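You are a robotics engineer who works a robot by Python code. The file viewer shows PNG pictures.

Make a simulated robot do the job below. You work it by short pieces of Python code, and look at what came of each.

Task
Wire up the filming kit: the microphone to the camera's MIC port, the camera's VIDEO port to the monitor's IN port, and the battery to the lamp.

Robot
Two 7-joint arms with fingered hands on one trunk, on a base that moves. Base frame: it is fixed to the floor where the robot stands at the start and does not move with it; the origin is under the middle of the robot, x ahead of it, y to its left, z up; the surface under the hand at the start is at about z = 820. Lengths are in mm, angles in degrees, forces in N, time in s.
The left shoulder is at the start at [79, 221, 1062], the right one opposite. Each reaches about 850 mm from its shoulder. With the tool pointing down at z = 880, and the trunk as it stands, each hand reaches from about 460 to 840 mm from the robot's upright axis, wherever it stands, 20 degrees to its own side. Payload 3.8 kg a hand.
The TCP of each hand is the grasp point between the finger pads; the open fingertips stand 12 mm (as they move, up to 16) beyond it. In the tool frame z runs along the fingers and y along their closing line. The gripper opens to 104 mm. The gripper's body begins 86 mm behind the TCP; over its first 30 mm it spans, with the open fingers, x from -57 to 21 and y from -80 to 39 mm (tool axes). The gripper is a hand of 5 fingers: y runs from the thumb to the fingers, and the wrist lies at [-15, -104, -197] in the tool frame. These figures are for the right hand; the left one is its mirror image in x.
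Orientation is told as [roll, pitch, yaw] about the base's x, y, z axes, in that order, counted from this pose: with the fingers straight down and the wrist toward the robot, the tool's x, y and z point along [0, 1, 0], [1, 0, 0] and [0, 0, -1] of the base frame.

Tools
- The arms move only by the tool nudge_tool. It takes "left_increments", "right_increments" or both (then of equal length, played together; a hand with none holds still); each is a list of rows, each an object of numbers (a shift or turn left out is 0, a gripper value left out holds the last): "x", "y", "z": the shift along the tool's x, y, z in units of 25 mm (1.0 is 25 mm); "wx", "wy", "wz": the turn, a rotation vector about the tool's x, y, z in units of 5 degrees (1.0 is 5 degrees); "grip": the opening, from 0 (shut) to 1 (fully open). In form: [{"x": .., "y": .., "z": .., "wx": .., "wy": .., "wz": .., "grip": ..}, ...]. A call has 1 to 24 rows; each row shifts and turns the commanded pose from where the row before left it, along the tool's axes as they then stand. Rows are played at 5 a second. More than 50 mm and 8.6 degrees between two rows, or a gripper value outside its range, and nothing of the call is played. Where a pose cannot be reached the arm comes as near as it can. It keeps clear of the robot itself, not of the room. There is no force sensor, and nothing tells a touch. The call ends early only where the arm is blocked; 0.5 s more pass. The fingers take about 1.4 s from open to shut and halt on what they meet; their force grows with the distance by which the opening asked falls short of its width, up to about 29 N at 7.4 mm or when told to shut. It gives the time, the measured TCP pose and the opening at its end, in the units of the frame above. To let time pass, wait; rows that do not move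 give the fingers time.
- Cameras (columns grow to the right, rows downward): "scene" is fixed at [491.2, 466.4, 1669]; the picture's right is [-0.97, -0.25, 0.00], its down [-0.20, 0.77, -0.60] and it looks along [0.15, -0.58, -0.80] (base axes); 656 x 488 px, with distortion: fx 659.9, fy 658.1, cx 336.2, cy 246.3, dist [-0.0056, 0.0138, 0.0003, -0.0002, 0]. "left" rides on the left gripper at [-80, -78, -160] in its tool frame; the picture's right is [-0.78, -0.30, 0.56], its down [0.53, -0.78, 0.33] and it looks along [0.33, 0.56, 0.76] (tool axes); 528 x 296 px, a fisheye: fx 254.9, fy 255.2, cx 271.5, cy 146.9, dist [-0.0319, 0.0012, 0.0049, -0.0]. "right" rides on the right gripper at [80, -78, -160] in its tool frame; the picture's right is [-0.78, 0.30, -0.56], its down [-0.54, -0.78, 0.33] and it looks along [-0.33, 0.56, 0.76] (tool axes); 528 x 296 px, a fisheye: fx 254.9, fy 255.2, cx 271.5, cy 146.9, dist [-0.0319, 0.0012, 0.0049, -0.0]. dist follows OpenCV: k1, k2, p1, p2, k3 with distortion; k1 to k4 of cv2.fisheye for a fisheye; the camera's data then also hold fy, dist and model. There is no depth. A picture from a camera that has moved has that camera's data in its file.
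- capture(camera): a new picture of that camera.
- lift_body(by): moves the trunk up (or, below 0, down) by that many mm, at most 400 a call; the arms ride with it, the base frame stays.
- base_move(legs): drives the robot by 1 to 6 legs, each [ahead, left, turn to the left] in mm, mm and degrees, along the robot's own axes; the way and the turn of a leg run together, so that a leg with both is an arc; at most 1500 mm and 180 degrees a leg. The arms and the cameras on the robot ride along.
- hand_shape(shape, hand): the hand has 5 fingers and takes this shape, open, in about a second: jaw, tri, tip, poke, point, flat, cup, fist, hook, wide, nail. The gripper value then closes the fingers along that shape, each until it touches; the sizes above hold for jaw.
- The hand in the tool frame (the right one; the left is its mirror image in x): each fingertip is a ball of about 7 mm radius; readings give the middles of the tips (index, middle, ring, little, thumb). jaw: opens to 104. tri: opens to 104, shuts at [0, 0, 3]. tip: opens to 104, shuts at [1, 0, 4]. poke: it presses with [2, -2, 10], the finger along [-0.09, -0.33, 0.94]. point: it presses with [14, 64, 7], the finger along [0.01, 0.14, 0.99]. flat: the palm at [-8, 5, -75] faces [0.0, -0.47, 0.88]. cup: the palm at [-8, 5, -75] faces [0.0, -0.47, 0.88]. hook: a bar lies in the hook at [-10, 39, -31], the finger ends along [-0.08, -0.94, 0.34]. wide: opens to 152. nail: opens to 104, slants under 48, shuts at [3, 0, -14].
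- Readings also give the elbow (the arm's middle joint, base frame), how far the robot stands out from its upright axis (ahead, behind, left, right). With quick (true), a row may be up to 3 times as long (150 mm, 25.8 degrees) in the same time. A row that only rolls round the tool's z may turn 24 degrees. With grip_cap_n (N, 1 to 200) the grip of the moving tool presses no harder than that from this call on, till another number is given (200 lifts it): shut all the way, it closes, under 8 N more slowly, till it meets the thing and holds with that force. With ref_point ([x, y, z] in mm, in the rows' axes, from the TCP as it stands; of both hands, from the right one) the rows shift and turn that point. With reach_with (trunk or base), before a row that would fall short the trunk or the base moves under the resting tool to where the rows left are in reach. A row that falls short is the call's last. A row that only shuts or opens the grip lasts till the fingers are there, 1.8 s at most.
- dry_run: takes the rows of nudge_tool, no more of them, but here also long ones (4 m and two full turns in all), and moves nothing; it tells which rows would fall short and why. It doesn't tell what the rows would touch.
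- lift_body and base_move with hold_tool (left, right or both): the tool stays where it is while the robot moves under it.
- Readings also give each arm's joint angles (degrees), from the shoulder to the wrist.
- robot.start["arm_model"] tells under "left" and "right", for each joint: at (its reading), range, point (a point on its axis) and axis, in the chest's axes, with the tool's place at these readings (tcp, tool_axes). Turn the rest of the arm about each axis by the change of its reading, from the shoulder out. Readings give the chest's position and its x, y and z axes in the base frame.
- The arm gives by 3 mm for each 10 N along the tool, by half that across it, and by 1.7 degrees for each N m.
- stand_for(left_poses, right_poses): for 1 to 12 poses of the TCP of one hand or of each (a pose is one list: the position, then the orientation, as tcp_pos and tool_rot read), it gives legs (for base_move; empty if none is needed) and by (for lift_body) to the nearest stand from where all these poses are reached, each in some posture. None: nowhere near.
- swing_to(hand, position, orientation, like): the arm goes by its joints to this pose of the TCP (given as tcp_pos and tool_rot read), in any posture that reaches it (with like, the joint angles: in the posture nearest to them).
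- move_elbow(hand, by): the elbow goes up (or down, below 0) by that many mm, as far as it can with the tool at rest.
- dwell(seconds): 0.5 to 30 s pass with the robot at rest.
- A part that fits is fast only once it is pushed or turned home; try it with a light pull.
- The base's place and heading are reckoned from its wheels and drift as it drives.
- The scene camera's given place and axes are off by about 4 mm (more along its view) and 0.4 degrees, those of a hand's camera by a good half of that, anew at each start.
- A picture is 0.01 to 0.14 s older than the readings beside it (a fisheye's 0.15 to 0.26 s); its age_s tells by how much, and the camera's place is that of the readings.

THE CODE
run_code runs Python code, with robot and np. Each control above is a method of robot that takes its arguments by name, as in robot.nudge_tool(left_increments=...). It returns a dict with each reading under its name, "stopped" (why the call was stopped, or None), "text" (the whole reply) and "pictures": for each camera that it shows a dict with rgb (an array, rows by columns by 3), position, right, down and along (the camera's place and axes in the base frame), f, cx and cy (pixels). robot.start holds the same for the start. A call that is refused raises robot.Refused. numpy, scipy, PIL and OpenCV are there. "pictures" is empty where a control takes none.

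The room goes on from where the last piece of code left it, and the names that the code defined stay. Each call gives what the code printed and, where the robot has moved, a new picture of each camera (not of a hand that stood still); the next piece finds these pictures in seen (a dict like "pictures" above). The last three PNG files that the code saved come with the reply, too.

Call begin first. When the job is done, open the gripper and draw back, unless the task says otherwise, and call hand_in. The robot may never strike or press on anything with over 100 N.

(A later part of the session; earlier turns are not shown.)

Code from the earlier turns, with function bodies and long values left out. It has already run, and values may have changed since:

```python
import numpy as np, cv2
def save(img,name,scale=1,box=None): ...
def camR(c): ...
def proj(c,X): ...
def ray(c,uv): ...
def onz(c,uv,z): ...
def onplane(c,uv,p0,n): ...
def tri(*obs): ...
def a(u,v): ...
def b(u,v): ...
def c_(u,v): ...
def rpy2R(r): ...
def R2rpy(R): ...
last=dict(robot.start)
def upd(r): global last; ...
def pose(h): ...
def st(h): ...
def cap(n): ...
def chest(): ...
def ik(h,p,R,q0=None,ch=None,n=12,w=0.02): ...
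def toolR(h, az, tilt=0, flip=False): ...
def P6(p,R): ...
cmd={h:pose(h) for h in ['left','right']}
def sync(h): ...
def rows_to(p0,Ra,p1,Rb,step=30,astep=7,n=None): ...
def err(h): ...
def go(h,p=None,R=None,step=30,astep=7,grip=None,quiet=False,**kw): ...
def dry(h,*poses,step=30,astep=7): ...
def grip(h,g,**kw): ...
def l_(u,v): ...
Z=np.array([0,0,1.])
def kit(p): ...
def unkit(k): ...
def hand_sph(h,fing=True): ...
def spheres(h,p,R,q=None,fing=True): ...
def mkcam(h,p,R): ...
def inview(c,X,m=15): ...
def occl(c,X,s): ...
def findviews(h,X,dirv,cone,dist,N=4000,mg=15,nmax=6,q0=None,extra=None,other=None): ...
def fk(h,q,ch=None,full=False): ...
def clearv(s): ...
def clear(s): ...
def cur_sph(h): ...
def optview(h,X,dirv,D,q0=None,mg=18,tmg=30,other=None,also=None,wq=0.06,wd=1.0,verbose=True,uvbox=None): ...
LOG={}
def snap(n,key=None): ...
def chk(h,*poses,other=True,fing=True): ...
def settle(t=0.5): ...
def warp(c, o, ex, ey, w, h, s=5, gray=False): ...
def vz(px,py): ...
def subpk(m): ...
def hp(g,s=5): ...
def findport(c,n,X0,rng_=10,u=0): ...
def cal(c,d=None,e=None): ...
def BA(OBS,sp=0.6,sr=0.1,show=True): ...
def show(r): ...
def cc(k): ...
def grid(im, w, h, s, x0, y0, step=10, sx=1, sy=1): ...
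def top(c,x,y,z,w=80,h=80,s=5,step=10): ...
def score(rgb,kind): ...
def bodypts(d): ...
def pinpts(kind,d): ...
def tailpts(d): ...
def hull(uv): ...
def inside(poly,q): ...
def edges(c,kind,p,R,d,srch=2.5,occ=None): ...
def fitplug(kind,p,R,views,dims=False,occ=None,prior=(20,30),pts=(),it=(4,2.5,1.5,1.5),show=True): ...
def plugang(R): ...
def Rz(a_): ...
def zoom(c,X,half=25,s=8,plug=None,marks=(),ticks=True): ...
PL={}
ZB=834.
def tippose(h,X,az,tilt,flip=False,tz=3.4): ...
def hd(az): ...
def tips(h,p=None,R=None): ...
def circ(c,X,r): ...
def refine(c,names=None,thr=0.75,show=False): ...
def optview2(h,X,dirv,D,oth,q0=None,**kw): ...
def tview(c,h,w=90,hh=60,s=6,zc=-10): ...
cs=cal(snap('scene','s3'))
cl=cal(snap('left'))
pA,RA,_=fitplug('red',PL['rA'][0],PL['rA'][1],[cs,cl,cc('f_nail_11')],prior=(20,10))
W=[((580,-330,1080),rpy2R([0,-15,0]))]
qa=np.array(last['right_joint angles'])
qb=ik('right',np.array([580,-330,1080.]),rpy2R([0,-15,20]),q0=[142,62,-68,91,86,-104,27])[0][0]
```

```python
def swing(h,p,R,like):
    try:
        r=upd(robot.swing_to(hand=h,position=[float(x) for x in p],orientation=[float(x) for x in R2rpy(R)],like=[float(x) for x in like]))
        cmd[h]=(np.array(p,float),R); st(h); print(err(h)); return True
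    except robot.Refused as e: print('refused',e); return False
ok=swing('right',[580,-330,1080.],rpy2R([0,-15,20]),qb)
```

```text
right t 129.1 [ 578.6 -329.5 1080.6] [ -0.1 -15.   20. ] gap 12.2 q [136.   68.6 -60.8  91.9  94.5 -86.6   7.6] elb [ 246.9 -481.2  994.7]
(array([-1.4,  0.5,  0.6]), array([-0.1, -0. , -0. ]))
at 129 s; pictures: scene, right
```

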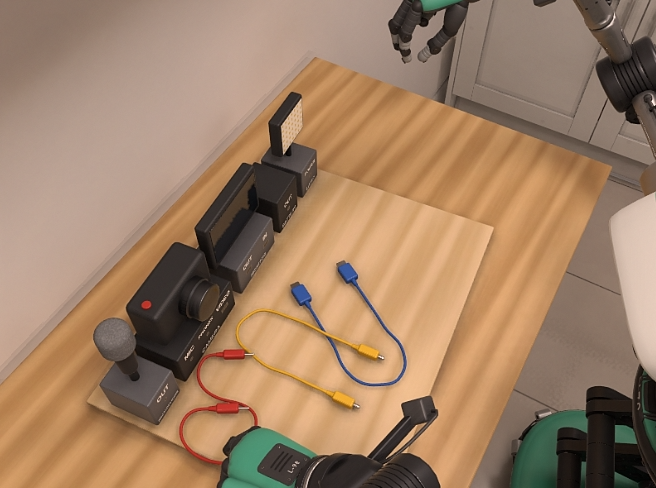

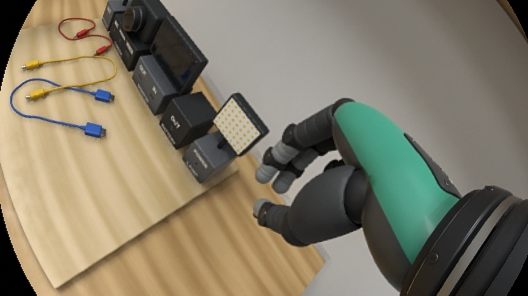

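```python
upd(robot.hand_shape(shape='nail',hand='right')); grip('right',0.23,grip_cap_n=5)
def nailpose(h,X,az,tilt,flip=False):
    R=toolR(h,az,tilt,flip); return np.array(X,float)-R@np.array([3 if h=='right' else -3,0,-14.5]),R
gy=nailpose('right',np.array([*PL['yA'][0][:2],ZB+9.5]),170,0)
W=[((560,-100,980),rpy2R([0,-5,50])),(gy[0]+35*Z,gy[1])]
res=chk('right',*W,fing=False)
for w in W:
    if not go('right',*w): break
settle()
oth=spheres('right',*gy,last['right_joint angles'],fing=False)
X=PL['yA'][0]
for dv in [(-1,0.15,0.3),(1,-0.1,0.3),(-1,0.8,0.3)]:
  for q0 in [last['left_joint angles'],[113,47,-81,83,26,-45,42]]:
    v=optview('left',X,dv,110,q0=q0,other=oth,mg=18,tmg=25,wq=0.04)
```

```text
right gap 22.7 [[1.8, 17.4, -14.8], [-10.0, -4.6, -47.5], [-24.7, -6.7, -55.8], [-37.4, -8.8, -62.2], [1.8, -19.1, -15.3]]
  seg table/dev/other [ 83. 154. 269.] ikerr 0.0 jmargin 29 q [126.  49. -64. 103. 100. -80.   8.]
  seg table/dev/other [ 38. 146. 189.] ikerr 0.0 jmargin 37 q [115.  30. -70.  94. 102. -74. -15.]
right at [561.8 -98.  978.1] [ 0.2 -5.  49.9] err [ 1.8  2.  -1.9] [ 0.1  0.2 -0.1] gap 23.2 q [123.  49. -62. 103.  98. -80.   9.]
right at [556.1  27.5 863.2] [-0.1  0.1 80. ] err [ 0.1 -0.3 -0.8] [-0.1 -0.1  0. ] gap 23.2 q [113.  30. -69.  95. 100. -75. -15.]
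cost 42 p [635.5 121.6 917.1] rpy [ 58.2 -32.1 -45.6] D 110 dir [-99.   6.  47.] uv [447.6  74. ] cl [ 25. 120.] q [119.  52. -90. 132.   7. -77.  43.]
cost 379 p [665.8  84.7 875.3] rpy [ 31.5 -35.8 -54.4] D 121 dir [-89.  51.  64.] uv [436.6 112.5] cl [25. 85.] q [108.  59. -80. 121.  28. -36.  38.]
cost 2409 p [715.7  63.3 871.9] rpy [ 30.7  -2.3 -72. ] D 141 dir [-17.  65. 124.] uv [471.7  34.3] cl [24. 25.] q [119.  37. -79.  87.  82. -56. -29.]
cost 2604 p [694.9  45.2 874.7] rpy [-14.6 -34.9 -34.5] D 154 dir [-28.  75. 132.] uv [471.2 262.9] cl [24. 40.] q [112.  51. -82.  99.  86. -23.  16.]
cost 70 p [667.1 107.7 873.6] rpy [ 44.  -26.1 -58.8] D 121 dir [-91.  61.  50.] uv [405.6  33.8] cl [25. 88.] q [115.  59. -86. 122.  29. -43.  28.]
cost 61 p [673.7  79.3 877.5] rpy [ 36.1 -41.4 -61.9] D 114 dir [-84.  63.  45.] uv [436.   93.6] cl [25. 77.] q [109.  61. -84. 119.  14. -25.  48.]
at 137 s; pictures: scene, right
```

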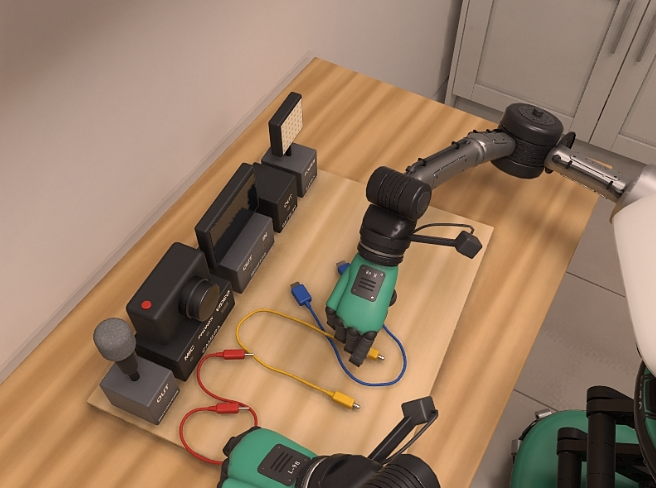

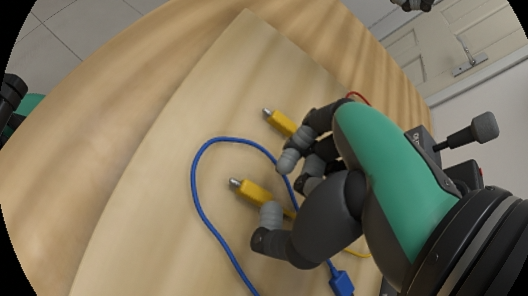

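```python
oth=np.vstack([spheres('right',*gy,last['right_joint angles'],fing=False),cur_sph('right')[[0,1,2,3,4,5,6,7,8,9,10]]])
v=optview('left',X,(-1,0.2,0.35),115,q0=[119,52,-90,132,7,-77,43],other=oth,mg=22,tmg=25,wq=0.04,uvbox=(60,440,60,240))
W=[(v[0]+[0,110,30],v[1]),v[:2]]
res=chk('left',*W); print(dry('left',*W))
```

```text
cost 12 p [622.1 151.  875.6] rpy [ 39.1 -37.1 -27.5] D 114 dir [-104.   11.   45.] uv [435.9  60. ] cl [ 25. 139.] q [115.  57. -89. 135.   8. -81.  58.]
  seg table/dev/other [ 55. 161. 116.] ikerr 0.0 jmargin 7 q [117.  80. -86. 137.  17. -61.  50.]
  seg table/dev/other [ 25. 139.  22.] ikerr 0.0 jmargin 7 q [112.  57. -87. 135.   8. -81.  57.]
every row is in reach
left fingertips at the last pose, as now bent (base frame): [[622.0, 139.0, 891.0], [586.0, 144.0, 908.0], [579.0, 156.0, 919.0], [573.0, 165.0, 929.0], [601.0, 149.0, 876.0]]
at 137 s; pictures: scene
```

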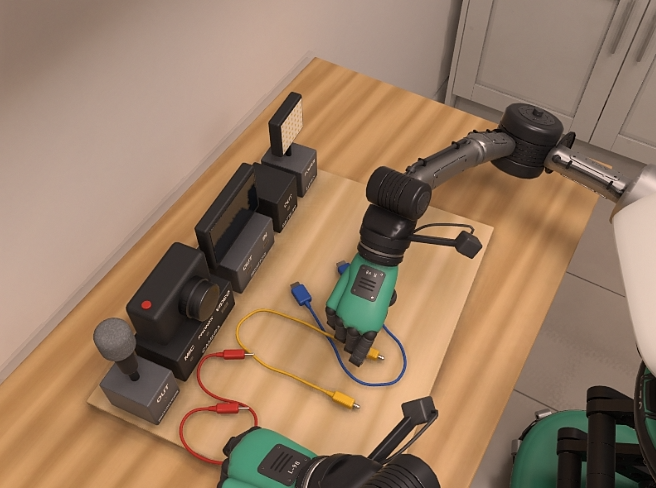

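```python
for w in W:
    if not go('left',*w,step=22): break
settle()
cl=cal(snap('left'));cr=cal(snap('right'));cs=cal(snap('scene'))
pY,RY,_=fitplug('yel',PL['yA'][0],PL['yA'][1],[cl,cr,cc('r10')],prior=(20,10))
gy=nailpose('right',np.array([*pY[:2],ZB+9.5]),170,0)
go('right',gy[0]+5*Z,gy[1],step=8); settle()
def sview(c,X,az,w=100,hh=50,s=7):
    ey=np.cross(Z,hd(az)); X=np.array(X,float); return grid(warp(c,X+[0,0,8],ey,Z,w,hh,s),w,hh,s,0,X[2]+8,10)
cl=cal(snap('left'));cr=cal(snap('right'))
save(sview(cl,pY,170),'a.png',1.5); save(zoom(cr,pY,45,7,('yel',pY,RY)),'b.png')
```

```text
left at [620.7 261.6 907. ] [ 38.9 -37.1 -27.3] err [-1.4  0.6  1.4] [-0.2  0.1  0.1] gap 11.8 q [119.  80. -87. 137.  17. -61.  50.]
left at [620.2 150.4 875.4] [ 39.  -37.3 -27.3] err [-1.9 -0.6 -0.2] [-0.2 -0.1  0.2] gap 11.8 q [116.  57. -90. 135.   9. -82.  58.]
yel c [552.9  29.  844.1] az/el/roll [168.5  -0.1   2.7] n [64, 65, 74] rms 0.65 
right at [555.9  27.8 835.1] [-0.1 -0.1 79.8] err [ 0.  -0.7  1.1] [ 0.1 -0.1 -0.2] gap 23.2 q [111.  31. -71.  96.  98. -72. -15.]
at 142 s; pictures: scene, right, left, a.png, b.png
```

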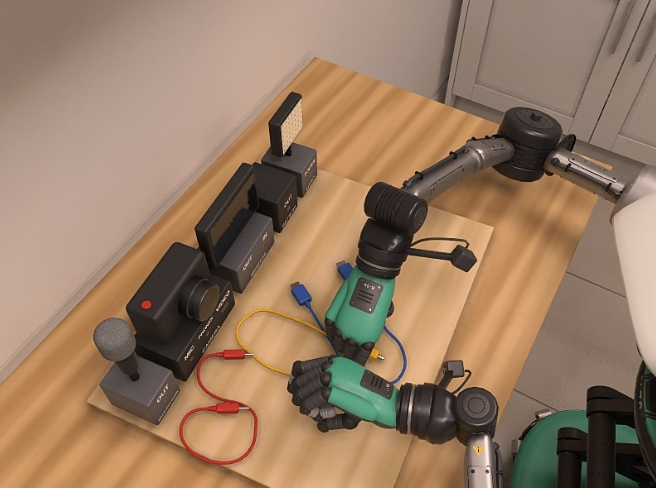

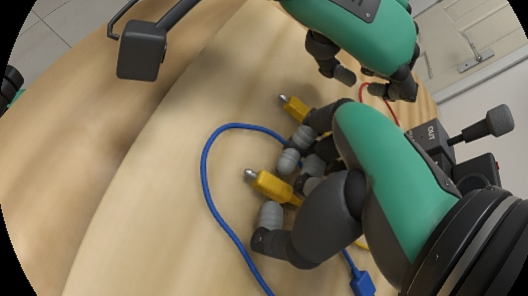

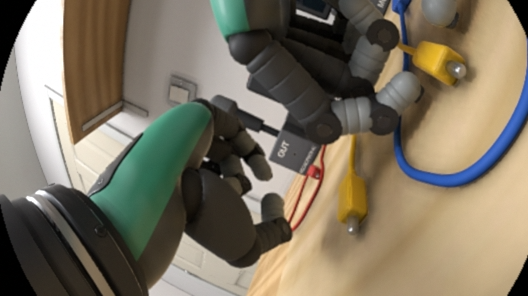

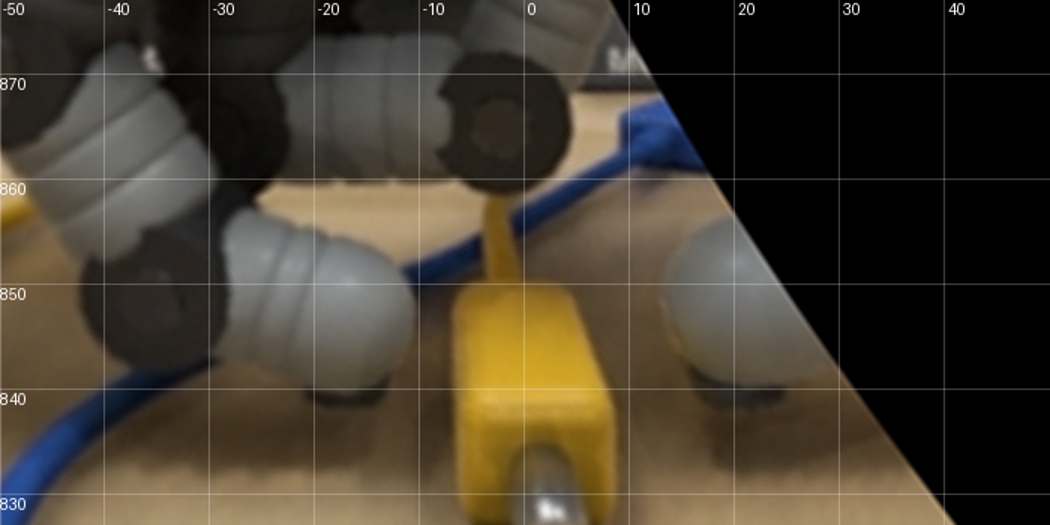

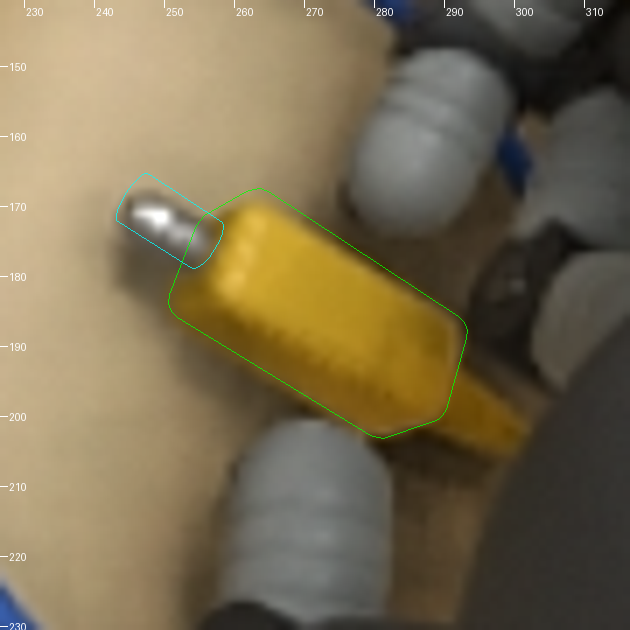

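```python
ims=[]
def sv(): 
    cl=cal(snap('left')); ims.append(sview(cl,(pY[0],pY[1],838),170,w=60,hh=44,s=9)); return cl
go('right',cmd['right'][0]+np.array([0,-0.7,-6]),step=4); settle(); sv()
grip('right',0.0,grip_cap_n=5); settle(); sv(); print(last['right_finger_gap'],last['right_fingertips'],err('right'))
go('right',cmd['right'][0]+8*Z,step=8); settle(); sv(); print(last['right_finger_gap'],last['right_fingertips'])
save(np.hstack(ims),'a.png')
```

```text
right at [555.2  28.3 827.6] [-0.3  0.1 79.9] err [-0.7  0.5 -0.4] [-0.2 -0.3 -0.1] gap 23.2 q [110.  31. -71.  97.  98. -72. -15.]
right gap 8.7 [[2.6, 11.2, -13.4], [-8.4, -4.7, -52.4], [-25.2, -7.2, -60.9], [-35.6, -7.0, -65.8], [3.1, -13.9, -15.2]]
8.6 [[3.6, 10.8, -12.7], [-8.2, -3.3, -56.0], [-25.2, -7.3, -62.8], [-37.5, -6.7, -69.1], [1.6, -13.4, -14.7]] (array([-0.2,  0.5, -0.8]), array([-0. , -0.1, -0.3]))
right at [557.2  27.4 836.2] [-0.1  0.  79.7] err [ 1.3 -0.4  0.2] [-0.  -0.1 -0.3] gap 8.4 q [111.  31. -70.  96.  98. -72. -15.]
8.4 [[4.5, 10.4, -13.4], [-7.4, -3.3, -57.0], [-25.4, -4.9, -63.2], [-37.4, -6.3, -69.6], [1.6, -13.4, -14.7]]
at 147 s; pictures: scene, right, a.png
```

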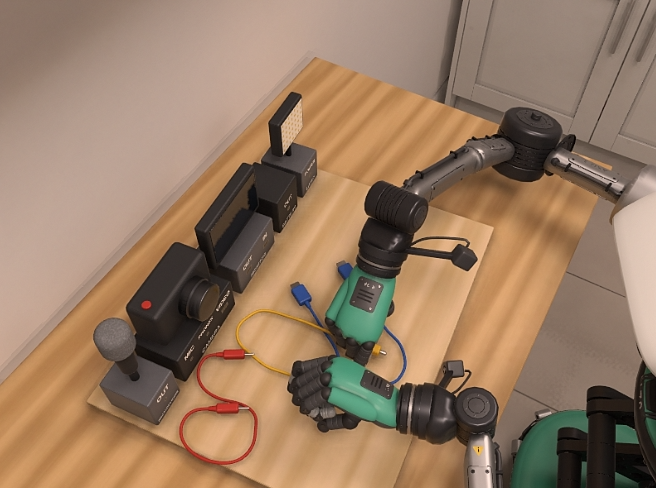

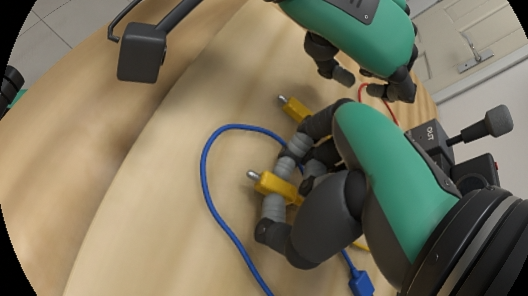

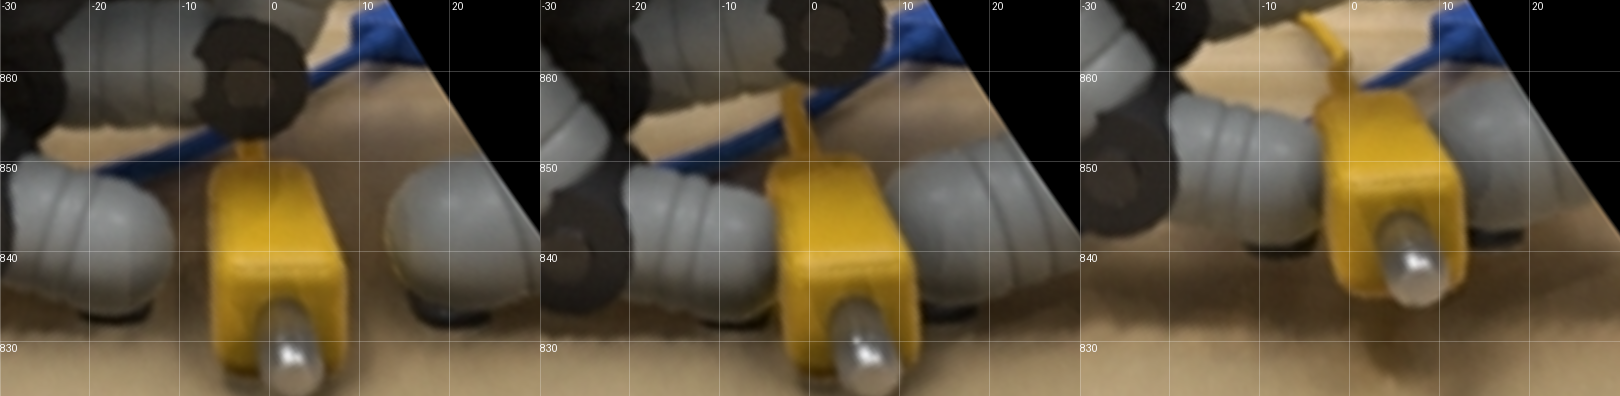

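```python
ims=[]
settle(3); sv(); print(last['right_finger_gap'],last['right_fingertips'][0],last['right_fingertips'][4])
for F in (10,20):
    grip('right',0.0,grip_cap_n=F); settle(3); sv(); print(F,last['right_finger_gap'],last['right_fingertips'][0],last['right_fingertips'][4])
save(np.hstack(ims),'a.png')
```

```text
8.3 [4.6, 10.1, -14.5] [1.5, -14.2, -15.0]
right gap 8.2 [[2.3, 10.2, -14.4], [-7.7, -2.7, -58.0], [-25.2, -3.9, -64.7], [-37.3, -5.5, -69.5], [1.4, -14.1, -15.0]]
10 8.4 [4.4, 10.4, -13.9] [2.9, -14.1, -14.6]
right gap 6.4 [[5.1, 10.5, -12.5], [-7.7, -2.7, -58.0], [-25.2, -3.9, -64.7], [-37.3, -5.5, -69.5], [1.7, -13.2, -15.7]]
20 6.4 [3.8, 10.0, -13.6] [1.7, -13.2, -15.7]
at 157 s; pictures: scene, a.png
```

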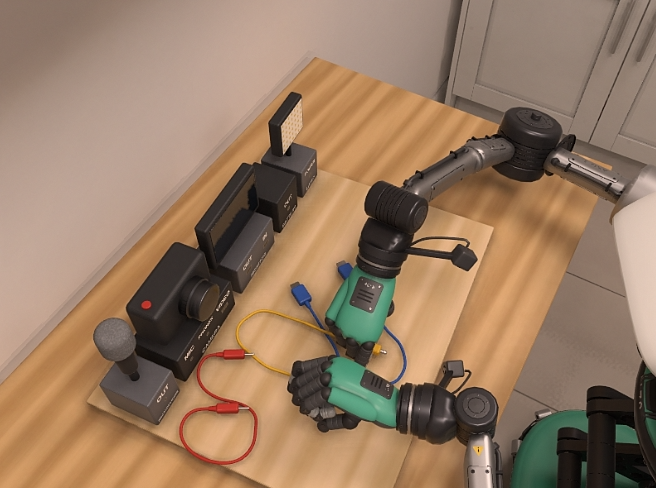

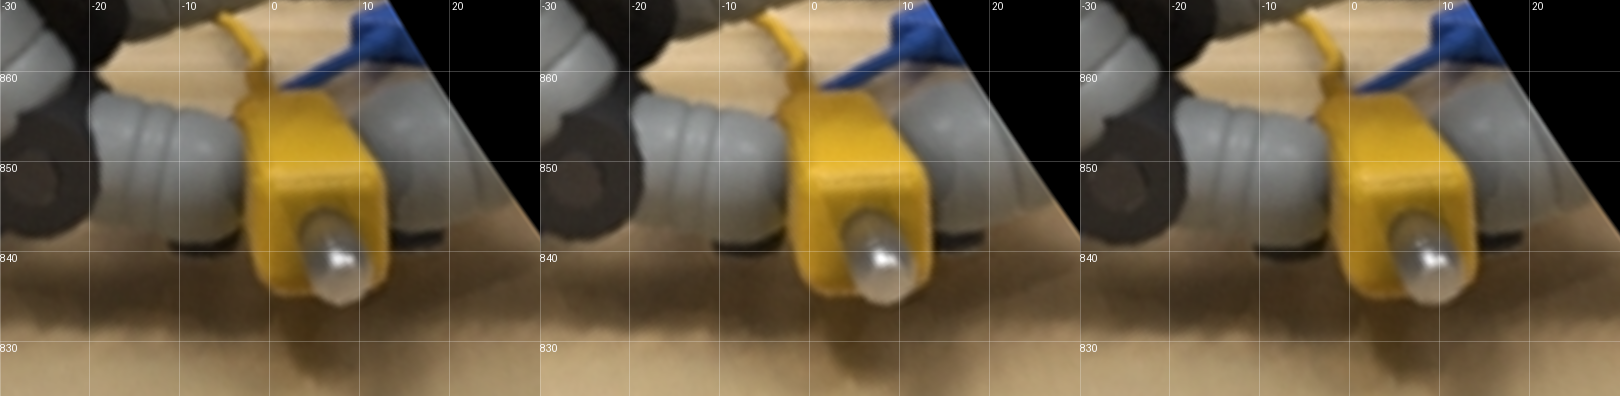

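```python
grip('right',0.0,grip_cap_n=10)
go('left',cmd['left'][0]+[0,110,30]); go('left',(600,340,960),rpy2R([20,-20,-20]))
W=[nailpose('right',(550,20,940),170,0),nailpose('right',(545,-60,1010),130,0)]
res=chk('right',*W,fing=False)
for w in W:
    if not go('right',*w,step=15,astep=5): break
```

```text
right gap 6.7 [[5.5, 9.2, -13.1], [-7.7, -2.1, -58.7], [-25.2, -3.9, -64.7], [-37.3, -5.5, -69.5], [2.7, -14.5, -14.1]]
left at [620.5 258.8 907.6] [ 39.1 -37.1 -27.3] err [-1.6 -2.2  2. ] [-0.  -0.   0.2] gap 11.8 q [120.  80. -88. 137.  18. -62.  50.]
left at [601.3 338.9 960. ] [ 19.5 -19.8 -19.9] err [ 1.3 -1.1  0. ] [-0.4  0.3 -0.1] gap 11.8 q [131.  84. -76. 119.  72. -65.  16.]
  seg table/dev/other [ 40. 147. 200.] ikerr 0.0 jmargin 35 q [121.  28. -67.  90. 105. -80. -15.]
  seg table/dev/other [ 81. 161. 213.] ikerr 0.0 jmargin 29 q [133.  41. -68. 101.  96. -86.  25.]
right at [553.3  18.2 924.9] [-0.1  0.  79.8] err [ 0.3 -1.3 -0.6] [-0.  -0.1 -0.2] gap 6.9 q [120.  28. -66.  90. 105. -81. -14.]
right at [547.8 -62.4 995.2] [-0.1 -0.1 40.4] err [ 0.9 -0.1 -0.3] [-0.  -0.1  0.4] gap 6.9 q [131.  41. -66. 101.  95. -87.  24.]
at 164 s; pictures: scene, right, left
```

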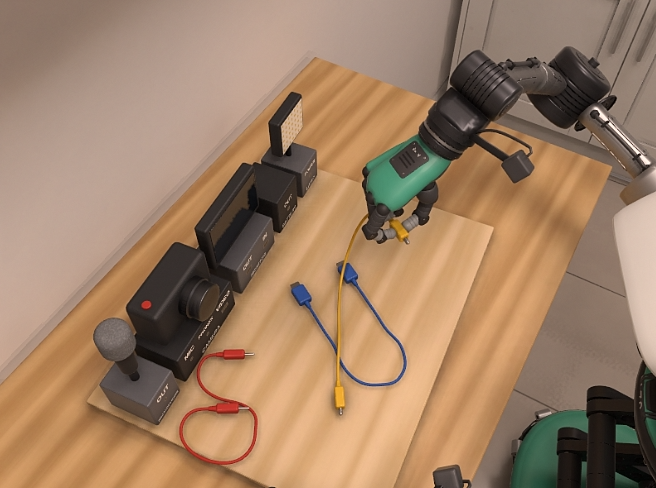

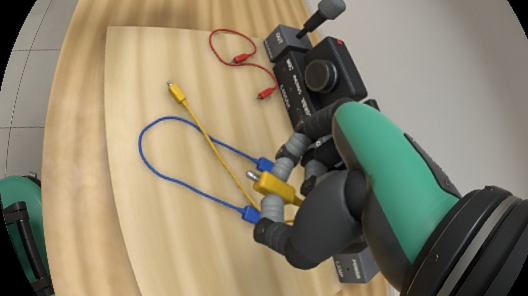

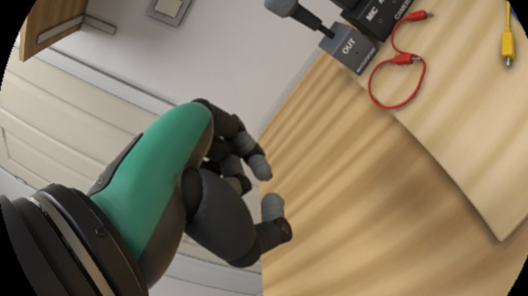

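```python
W=[((555,-10,1090),rpy2R([0,-15,35])),((560,40,1190),rpy2R([0,-30,30])),((560,40,1240),rpy2R([0,-35,30])),((600,-250,1240),rpy2R([0,-35,10]))]
res=chk('right',*W,fing=False); print(dry('right',*W))
cs=cal(snap('scene')); print(onz(cs,(340,398),840),onz(cs,(340,414),840))
```

```text
seg table/dev/other [111. 198. 247.] ikerr 0.0 jmargin 29 q [139.  33. -64.  96.  87. -83.  34.]
  seg table/dev/other [137. 248. 244.] ikerr 0.0 jmargin 24 q [146.  23. -60.  88.  75. -80.  41.]
  seg table/dev/other [161. 325. 257.] ikerr 0.0 jmargin 22 q [148.  20. -57.  81.  72. -80.  38.]
  seg table/dev/other [128. 246. 291.] ikerr 0.0 jmargin 23 q [141.  47. -48.  85.  69. -88.  23.]
every row is in reach
right fingertips at the last pose, as now bent (base frame): [[599.0, -247.0, 1257.0], [567.0, -264.0, 1287.0], [565.0, -282.0, 1291.0], [563.0, -295.0, 1294.0], [580.0, -251.0, 1244.0]]
[573.7 106.7 840. ] [568.  128.5 840. ]
at 164 s; pictures: scene
```

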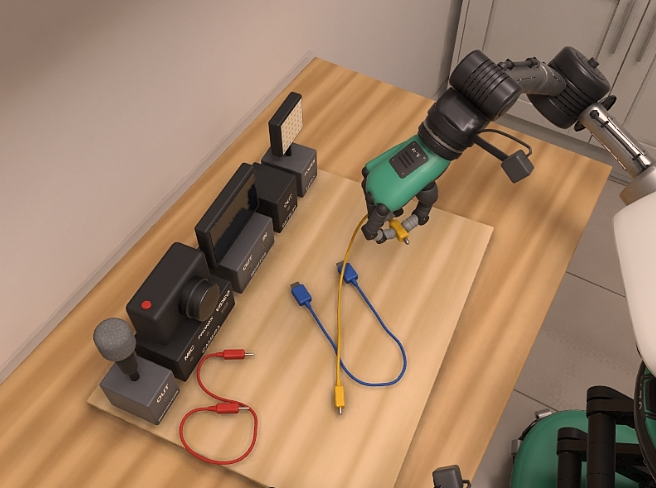

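```python
W=[((550,20,1070),toolR('right',125,15)),((555,100,1140),toolR('right',120,30)),((555,110,1215),toolR('right',120,35))]
res=chk('right',*W,fing=False)
if all(min(m)>25 and e<2 for m,e in res):
  for w in W:
    if not go('right',*w,step=12,astep=4): break
settle(1.5); cl=cal(snap('left'))
save(cl['rgb'],'a.png',2)
```

```text
seg table/dev/other [111. 191. 219.] ikerr 0.0 jmargin 28 q [137.  25. -65.  81. 101. -87.  35.]
  seg table/dev/other [136. 221. 186.] ikerr 0.0 jmargin 28 q [142.  11. -61.  61. 103. -85.  42.]
  seg table/dev/other [159. 263. 196.] ikerr 0.0 jmargin 18 q [152.  -2. -57.  31. 105. -91.  34.]
right at [ 549.5   19.9 1068.7] [15.2  0.2 35.2] err [-0.5 -0.1 -1.3] [0.  0.3 0.2] gap 6.9 q [136.  25. -64.  82. 100. -88.  35.]
right at [ 556.2  100.2 1139.4] [30.   0.1 29.9] err [ 1.2  0.2 -0.6] [-0.   0.1 -0.1] gap 6.9 q [142.  11. -63.  61. 104. -84.  42.]
right at [ 554.4  110.4 1215.1] [34.9 -0.2 30.2] err [-0.6  0.4  0.1] [ 0.  -0.2  0.2] gap 6.9 q [152.  -1. -58.  33. 106. -90.  34.]
at 173 s; pictures: scene, right, a.png
```

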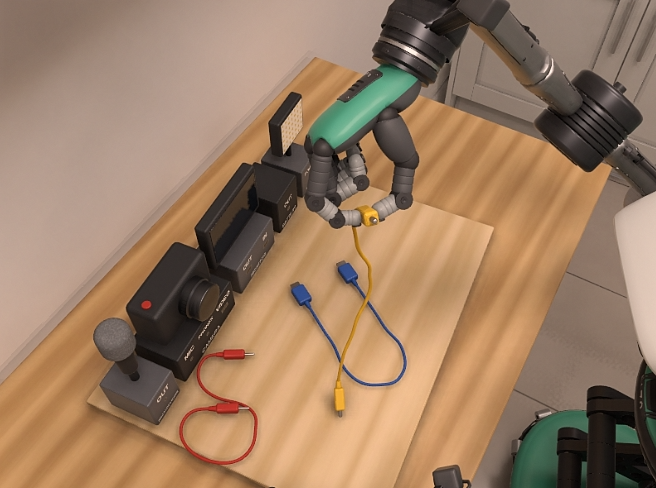

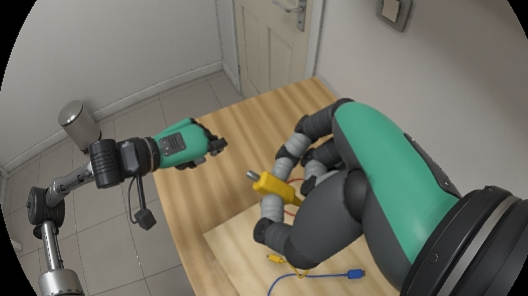

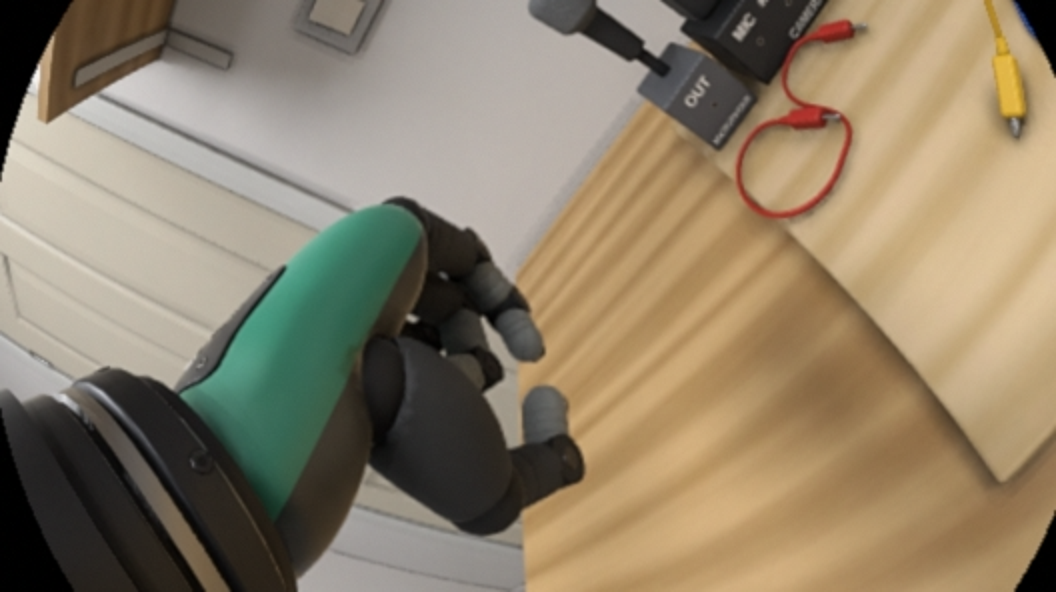

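```python
cs=cal(snap('scene'))
e1,e2=onz(cs,(316,57),820),onz(cs,(0,382),820); print('table back edge',e1,e2,kit(e1),kit(e2))
save(np.vstack([np.hstack([LOG['l6']['rgb'],cl['rgb']]),np.hstack([LOG['r8']['rgb'],LOG['r13']['rgb']])]),'a.png',1.5)
print(tri((cc('l6'),(19,72)),(cl,(20,60))))
print(tri((cc('r8'),(446,42)),(cc('r13'),(473,124))), tri((cc('r8'),(473,28)),(cc('r13'),(502,110))))
```

```text
table back edge [ 812.2 -615.5  820. ] [1038.5  196.6  820. ] [ 148.6 -599.4  820. ] [242.1 238.4 820. ]
(array([ 912.1,  465.6, 1470.2]), [array([2. , 2.6]), array([-2.5, -2.9])])
(array([394.8, 340.1, 832.9]), [array([-671.6, 1243.2]), array([-948.4,  -20.2])]) (array([373.4, 389.3, 728.6]), [array([-822.5,  893.7]), array([-899.8,   52.8])])
at 173 s; pictures: a.png
```

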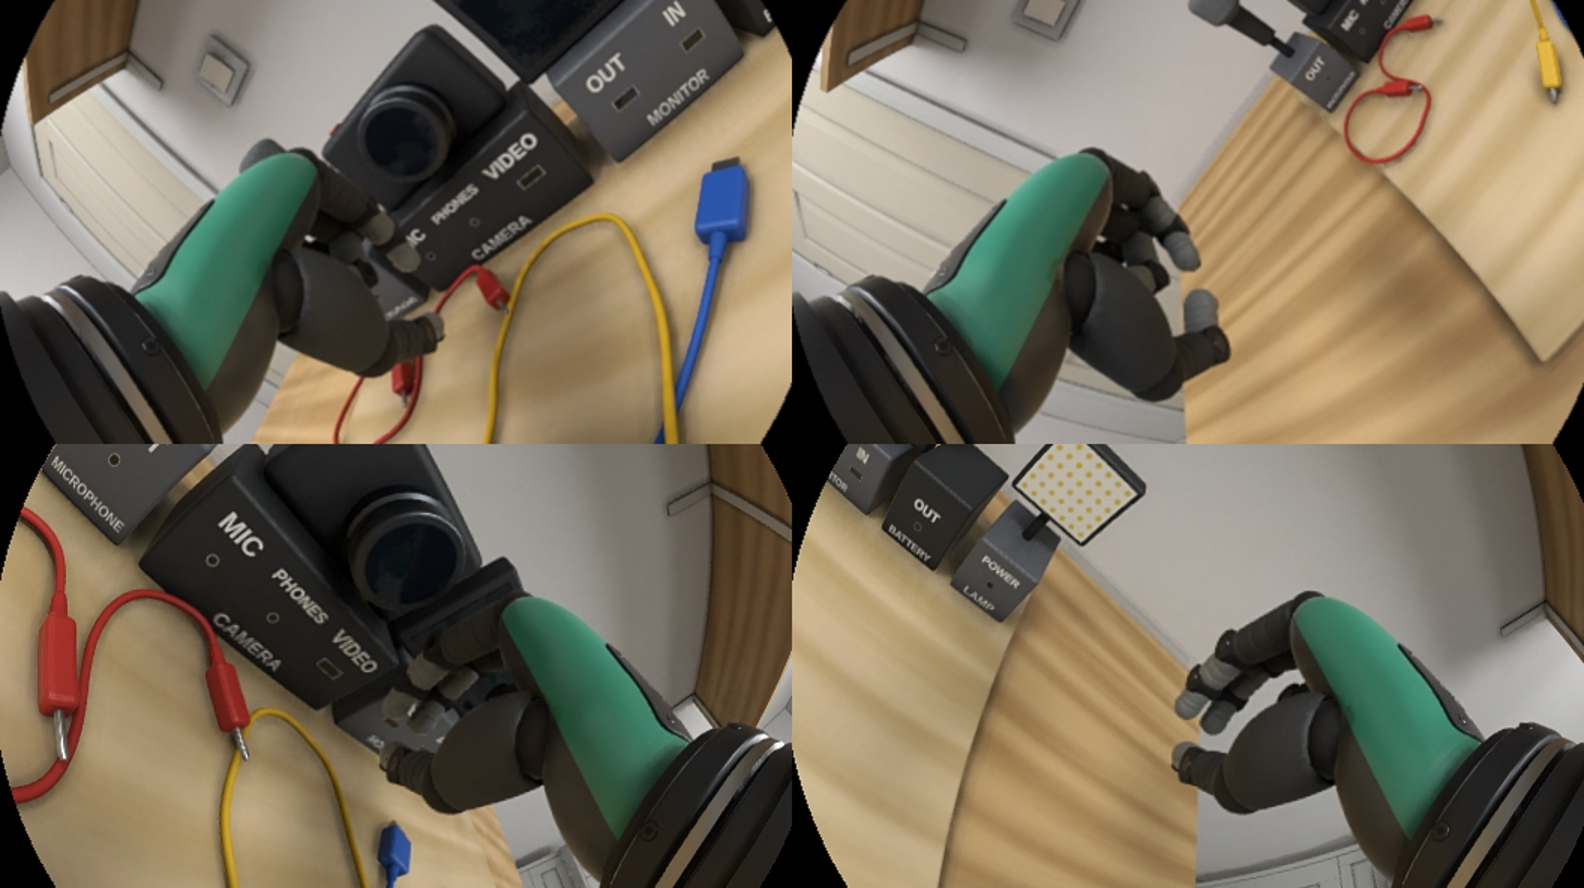

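```python
W=[((555,100,1280),toolR('right',115,60)),((555,80,1340),toolR('right',112,72))]
res=chk('right',*W,fing=False); print(dry('right',*W))
if all(min(m)>25 and e<2 for m,e in res):
  for w in W:
    if not go('right',*w,step=10,astep=4): break
settle(2); cl=cal(snap('left'))
save(cl['rgb'],'a.png',2)
```

```text
seg table/dev/other [170. 284. 238.] ikerr 0.0 jmargin 19 q [147.   5. -49.  40. 109. -80.  52.]
  seg table/dev/other [174. 281. 299.] ikerr 0.0 jmargin 21 q [149.   5. -44.  35. 109. -77.  58.]
every row is in reach
right fingertips at the last pose, as now bent (base frame): [[568.0, 72.0, 1348.0], [575.0, 24.0, 1351.0], [578.0, 13.0, 1336.0], [579.0, 5.0, 1326.0], [547.0, 62.0, 1347.0]]
right at [ 557.7   99.3 1278.8] [60.   0.1 25.2] err [ 2.7 -0.7 -1.2] [-0.   0.1  0.2] gap 6.9 q [147.   5. -50.  39. 110. -80.  51.]
right at [ 556.5   80.6 1339.2] [71.9 -0.2 22.2] err [ 1.5  0.6 -0.8] [-0.  -0.2  0.2] gap 6.9 q [151.   5. -49.  33. 114. -76.  56.]
at 178 s; pictures: scene, right, a.png
```

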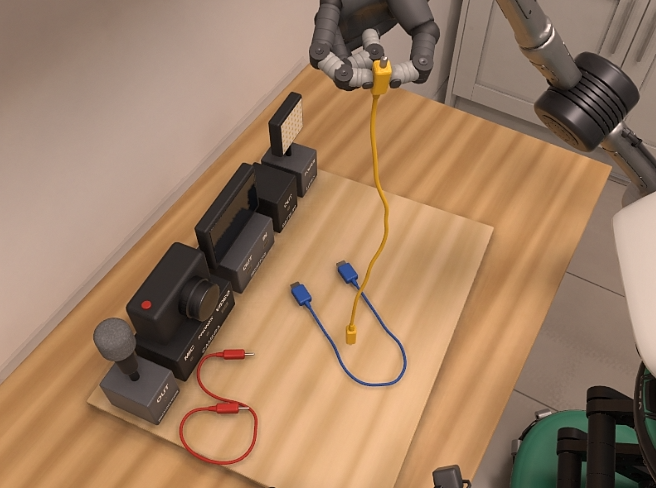

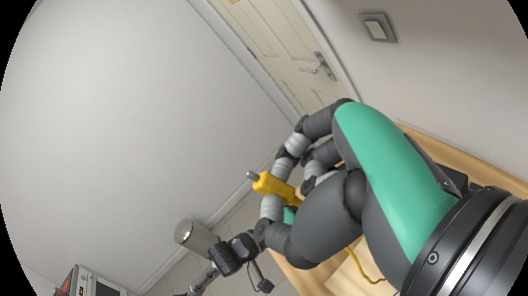

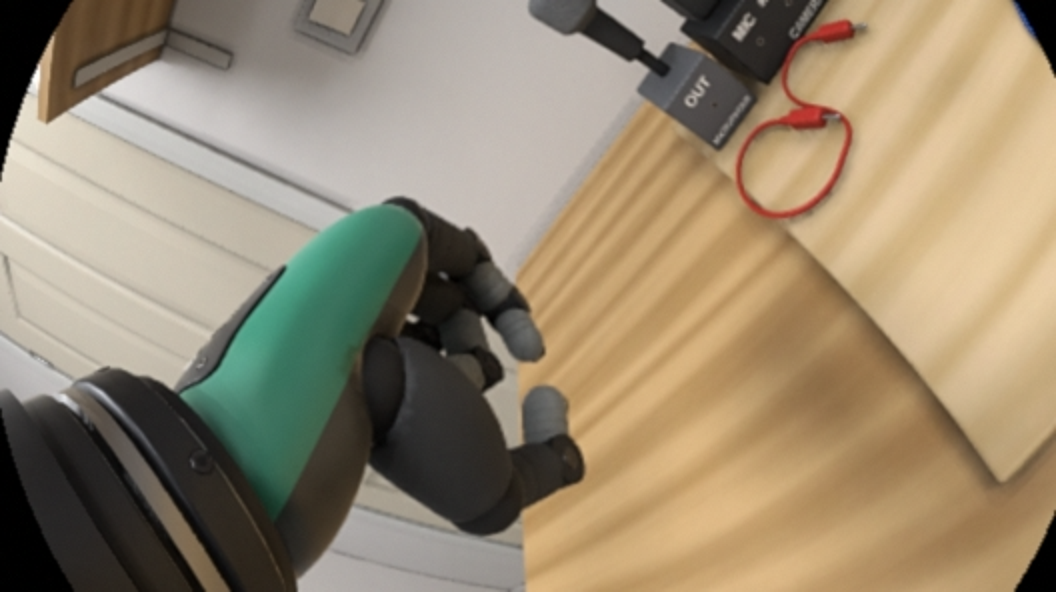

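```python
cs=cal(snap('scene')); print(onplane(cs,(351,336),(0,55,0),np.array([0,1.,0])),onplane(cs,(351,336),(565,0,0),np.array([1.,0,0])))
W=[((580,-100,1345),toolR('right',125,72)),((620,-235,1335),toolR('right',145,72))]
W2=[((600,-240,1280),toolR('right',150,65)),((520,-240,1220),toolR('right',150,55)),((470,-220,1140),toolR('right',135,45)),((460,-170,1060),toolR('right',100,35)),((500,-150,980),toolR('right',55,25)),((560,-160,900),toolR('right',25,15)),((600,-170,850),toolR('right',15,10))]
res=chk('right',*W,*W2,fing=False); print(dry('right',*W,*W2))
```

```text
[573.3  55.  920.2] [565.   95.5 994.1]
  seg table/dev/other [181. 198. 342.] ikerr 29.8 jmargin 9 q [153.  13. -37.  11. 116. -98.  36.]
  seg table/dev/other [163.  68. 452.] ikerr 107.7 jmargin 8 q [ 146.   23.  -31.   11.  124. -107.   31.]
  seg table/dev/other [160.  73. 477.] ikerr 100.4 jmargin 0 q [ 147.   25.  -67.   11.  154. -115.   18.]
  seg table/dev/other [156. 102. 482.] ikerr 76.8 jmargin 0 q [ 152.   37.  -86.   34.  164. -115.    8.]
  seg table/dev/other [145. 209. 437.] ikerr 7.0 jmargin 0 q [150.  59. -82.  74. 150. -99.  15.]
  seg table/dev/other [162. 242. 390.] ikerr 0.0 jmargin 21 q [145.  75. -71. 115. 119. -79.  54.]
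  seg table/dev/other [115. 218. 312.] ikerr 0.0 jmargin 15 q [ 143.   61.  -75.  129.   84. -100.  109.]
  seg table/dev/other [ 71. 148. 264.] ikerr 0.0 jmargin 5 q [ 145.   43.  -97.  115.   80. -110.  134.]
  seg table/dev/other [ 22. 109. 261.] ikerr 0.0 jmargin 6 q [ 143.   35. -106.  103.   81. -108.  138.]
right hand would fall short: row 1, 2, 3, 4, 5 (row 1: the arm is stretched; short by 122.0 mm and 8.0 degrees; another posture of the arm reaches the last pose; with reach_with the robot looks for a place from which the rows are in reach)
right fingertips at the last pose, as now bent (base frame): [[606.0, -179.0, 865.0], [583.0, -173.0, 907.0], [565.0, -176.0, 910.0], [553.0, -177.0, 912.0], [598.0, -157.0, 865.0]]
at 178 s; pictures: scene
```

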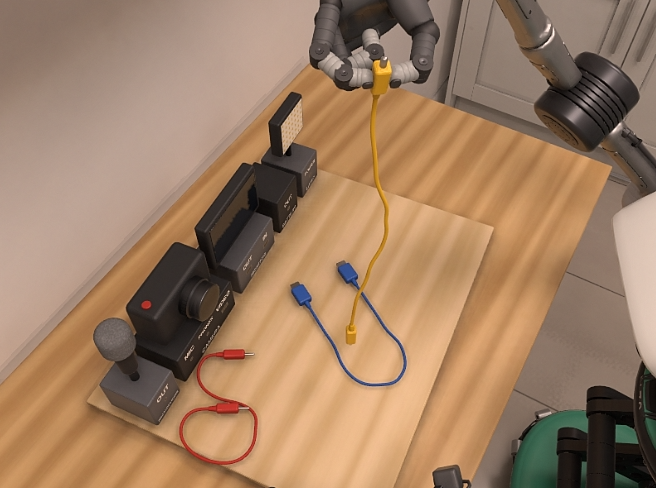

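```python
W=[((575,-100,1335),toolR('right',100,72)),((610,-235,1315),toolR('right',90,70))]
res=chk('right',*W,fing=False); print(dry('right',*W))
if all(min(m)>25 and e<2 for m,e in res):
  for w in W:
    if not go('right',*w,step=10,astep=4): break
settle(2); cs=cal(snap('scene')); cl=cal(snap('left'))
```

```text
seg table/dev/other [158. 245. 341.] ikerr 0.0 jmargin 21 q [145.  27. -42.  48. 106. -84.  61.]
  seg table/dev/other [156. 200. 466.] ikerr 0.0 jmargin 21 q [149.  33. -42.  35. 100. -92.  50.]
every row is in reach
right fingertips at the last pose, as now bent (base frame): [[620.0, -247.0, 1324.0], [609.0, -294.0, 1328.0], [607.0, -305.0, 1314.0], [605.0, -314.0, 1304.0], [597.0, -249.0, 1323.0]]
right at [ 575.8 -100.  1335. ] [72.1  0.  10.1] err [0.8 0.  0. ] [0.1 0.  0.1] gap 6.9 q [147.  28. -48.  48. 112. -82.  60.]
right at [ 611.9 -235.8 1314.2] [70.   0.2  0. ] err [ 1.9 -0.8 -0.8] [-0.   0.2  0. ] gap 7.0 q [151.  34. -50.  34. 107. -90.  49.]
at 189 s; pictures: scene, right
```

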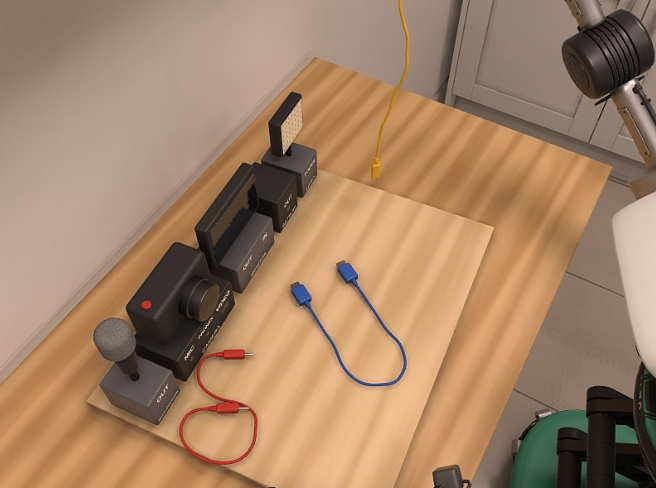

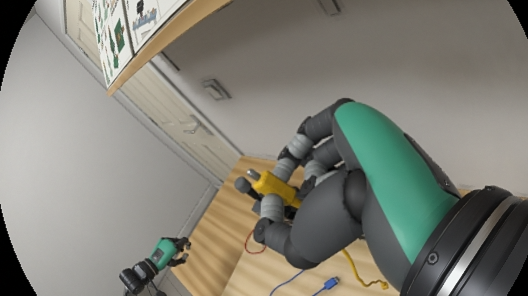

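```python
cr=cal(snap('right')); X,e=tri((cs,(376,168)),(cr,(385,285))); print(X,e)
print('board edge',onz(cs,(494,227),834),onz(cs,(318,170),834))
```

```text
[ 609.9 -249.1  916. ] [array([-0.8, -0.2]), array([-0.1,  0.7])]
board edge [ 407.3 -247.7  834. ] [ 717.7 -295.9  834. ]
at 190 s; pictures: none, as the robot has not moved
```

```python
W=[((632,-215,1262),toolR('right',90,65))]
W2=[((560,-215,1225),toolR('right',90,60)),((500,-215,1170),toolR('right',90,55))]
res=chk('right',*W,*W2,fing=False)
if all(min(m)>25 and e<2 for m,e in res):
  go('right',*W[0],step=8,astep=4); settle(1)
  for w in W2:
    if not go('right',*w,step=8,astep=4): break
settle(0.5)
```

```text
seg table/dev/other [138. 182. 503.] ikerr 0.0 jmargin 24 q [142.  39. -50.  48. 106. -86.  50.]
  seg table/dev/other [116. 206. 486.] ikerr 0.0 jmargin 29 q [135.  53. -46.  76. 109. -86.  61.]
  seg table/dev/other [ 90. 263. 462.] ikerr 0.0 jmargin 29 q [128.  67. -43.  96. 114. -85.  65.]
right at [ 633.7 -216.1 1261.1] [65.1  0.  -0.1] err [ 1.7 -1.1 -0.9] [ 0.1 -0.  -0.1] gap 7.0 q [143.  39. -52.  48. 108. -85.  50.]
right at [ 560.4 -216.4 1224.5] [60.3  0.1  0. ] err [ 0.4 -1.4 -0.5] [ 0.3  0.1 -0. ] gap 7.0 q [136.  54. -48.  76. 110. -85.  60.]
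right at [ 501.7 -214.4 1170. ] [55.2  0.1 -0.1] err [1.7 0.6 0. ] [ 0.2  0.1 -0.1] gap 7.0 q [131.  68. -48.  96. 116. -83.  64.]
at 199 s; pictures: scene, right
```

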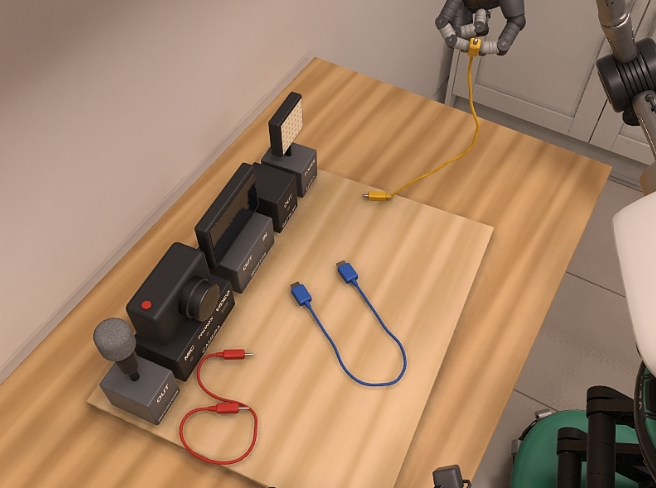

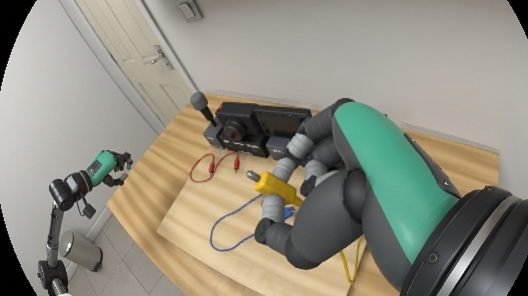

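```python
W=[((455,-185,1090),toolR('right',80,42)),((465,-150,1000),toolR('right',55,30)),((525,-150,920),toolR('right',30,18))]
res=chk('right',*W,fing=False); print(dry('right',*W))
if all(min(m)>25 and e<2 for m,e in res):
  for w in W:
    if not go('right',*w,step=12,astep=4): break
settle(0.5)
```

```text
seg table/dev/other [161. 270. 410.] ikerr 0.0 jmargin 24 q [131.  75. -48. 120. 107. -86.  79.]
  seg table/dev/other [112. 258. 334.] ikerr 0.0 jmargin 10 q [ 137.   63.  -61.  134.   87. -103.  113.]
  seg table/dev/other [ 90. 184. 271.] ikerr 0.0 jmargin 3 q [ 145.   46.  -90.  123.   81. -112.  135.]
every row is in reach
right fingertips at the last pose, as now bent (base frame): [[528.0, -159.0, 934.0], [501.0, -161.0, 974.0], [484.0, -168.0, 974.0], [472.0, -173.0, 975.0], [515.0, -139.0, 935.0]]
right at [ 456.2 -185.4 1091. ] [42.2  0.1 -9.9] err [ 1.2 -0.4  1. ] [0.2 0.1 0.1] gap 6.8 q [131.  75. -48. 120. 107. -86.  79.]
right at [ 465.3 -151.4  999.4] [ 30.2   0.3 -35.1] err [ 0.3 -1.4 -0.6] [ 0.3  0.1 -0.1] gap 6.5 q [ 135.   62.  -59.  134.   87. -104.  113.]
right at [ 522.8 -149.1  918.9] [ 18.2   0.1 -59.8] err [-2.2  0.9 -1.1] [ 0.2 -0.1  0.2] gap 6.5 q [ 144.   46.  -89.  123.   81. -112.  135.]
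at 207 s; pictures: scene, right
```

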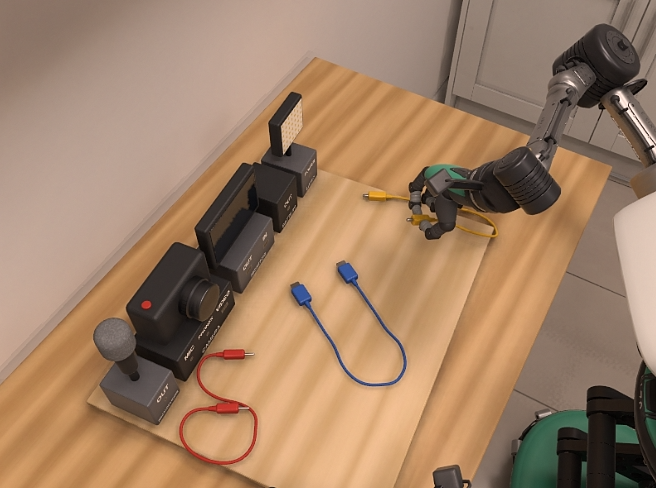

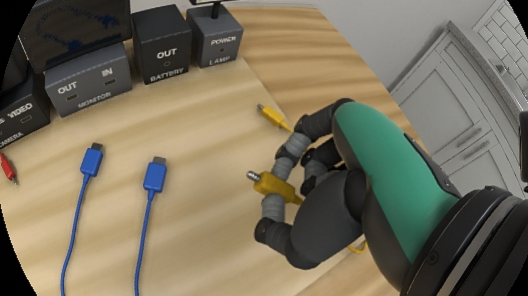

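```python
W=[nailpose('right',(600,-170,875),25,10),nailpose('right',(620,-170,844.5),22,6)]
res=chk('right',*W,fing=False); print(dry('right',*W))
go('right',*W[0],step=15); go('right',*W[1],step=7); settle()
grip('right',0.24); settle()
go('right',cmd['right'][0]+30*Z,step=10)
go('right',(580,-230,950),toolR('right',60,15)); settle()
```

```text
seg table/dev/other [ 32. 105. 267.] ikerr 0.0 jmargin 5 q [ 143.   39. -103.  106.   77. -105.  129.]
  seg table/dev/other [  3.  86. 274.] ikerr 0.0 jmargin 11 q [ 141.   33. -108.   99.   79. -104.  128.]
every row is in reach
right fingertips at the last pose, as now bent (base frame): [[624.0, -177.0, 843.0], [604.0, -173.0, 888.0], [587.0, -178.0, 892.0], [575.0, -181.0, 896.0], [614.0, -157.0, 845.0]]
right at [ 598.1 -169.1  859.2] [  9.9   0.1 -64.8] err [-1.5  1.1 -1. ] [0.  0.1 0.2] gap 6.6 q [ 142.   39. -102.  106.   77. -106.  128.]
right at [ 617.8 -169.2  829.1] [  6.1   0.4 -67.8] err [-0.8  1.3 -0.7] [0.4 0.1 0.2] gap 6.7 q [ 140.   34. -107.   99.   78. -104.  128.]
right gap 25.9 [[1.7, 19.9, -14.2], [-7.4, -4.5, -48.1], [-25.2, -8.2, -56.0], [-36.0, -7.3, -63.5], [3.2, -20.9, -14.6]]
right at [ 618.5 -169.3  858.3] [  6.2   0.4 -67.8] err [-0.1  1.2 -1.5] [ 0.4 -0.   0.2] gap 25.5 q [ 142.   34. -105.   97.   80. -106.  126.]
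right at [ 580.3 -229.9  950.1] [ 15.1   0.2 -30. ] err [0.3 0.1 0.1] [ 0.2  0.1 -0. ] gap 25.5 q [152.  64. -96. 114.  82. -88.  84.]
at 216 s; pictures: scene, right
```

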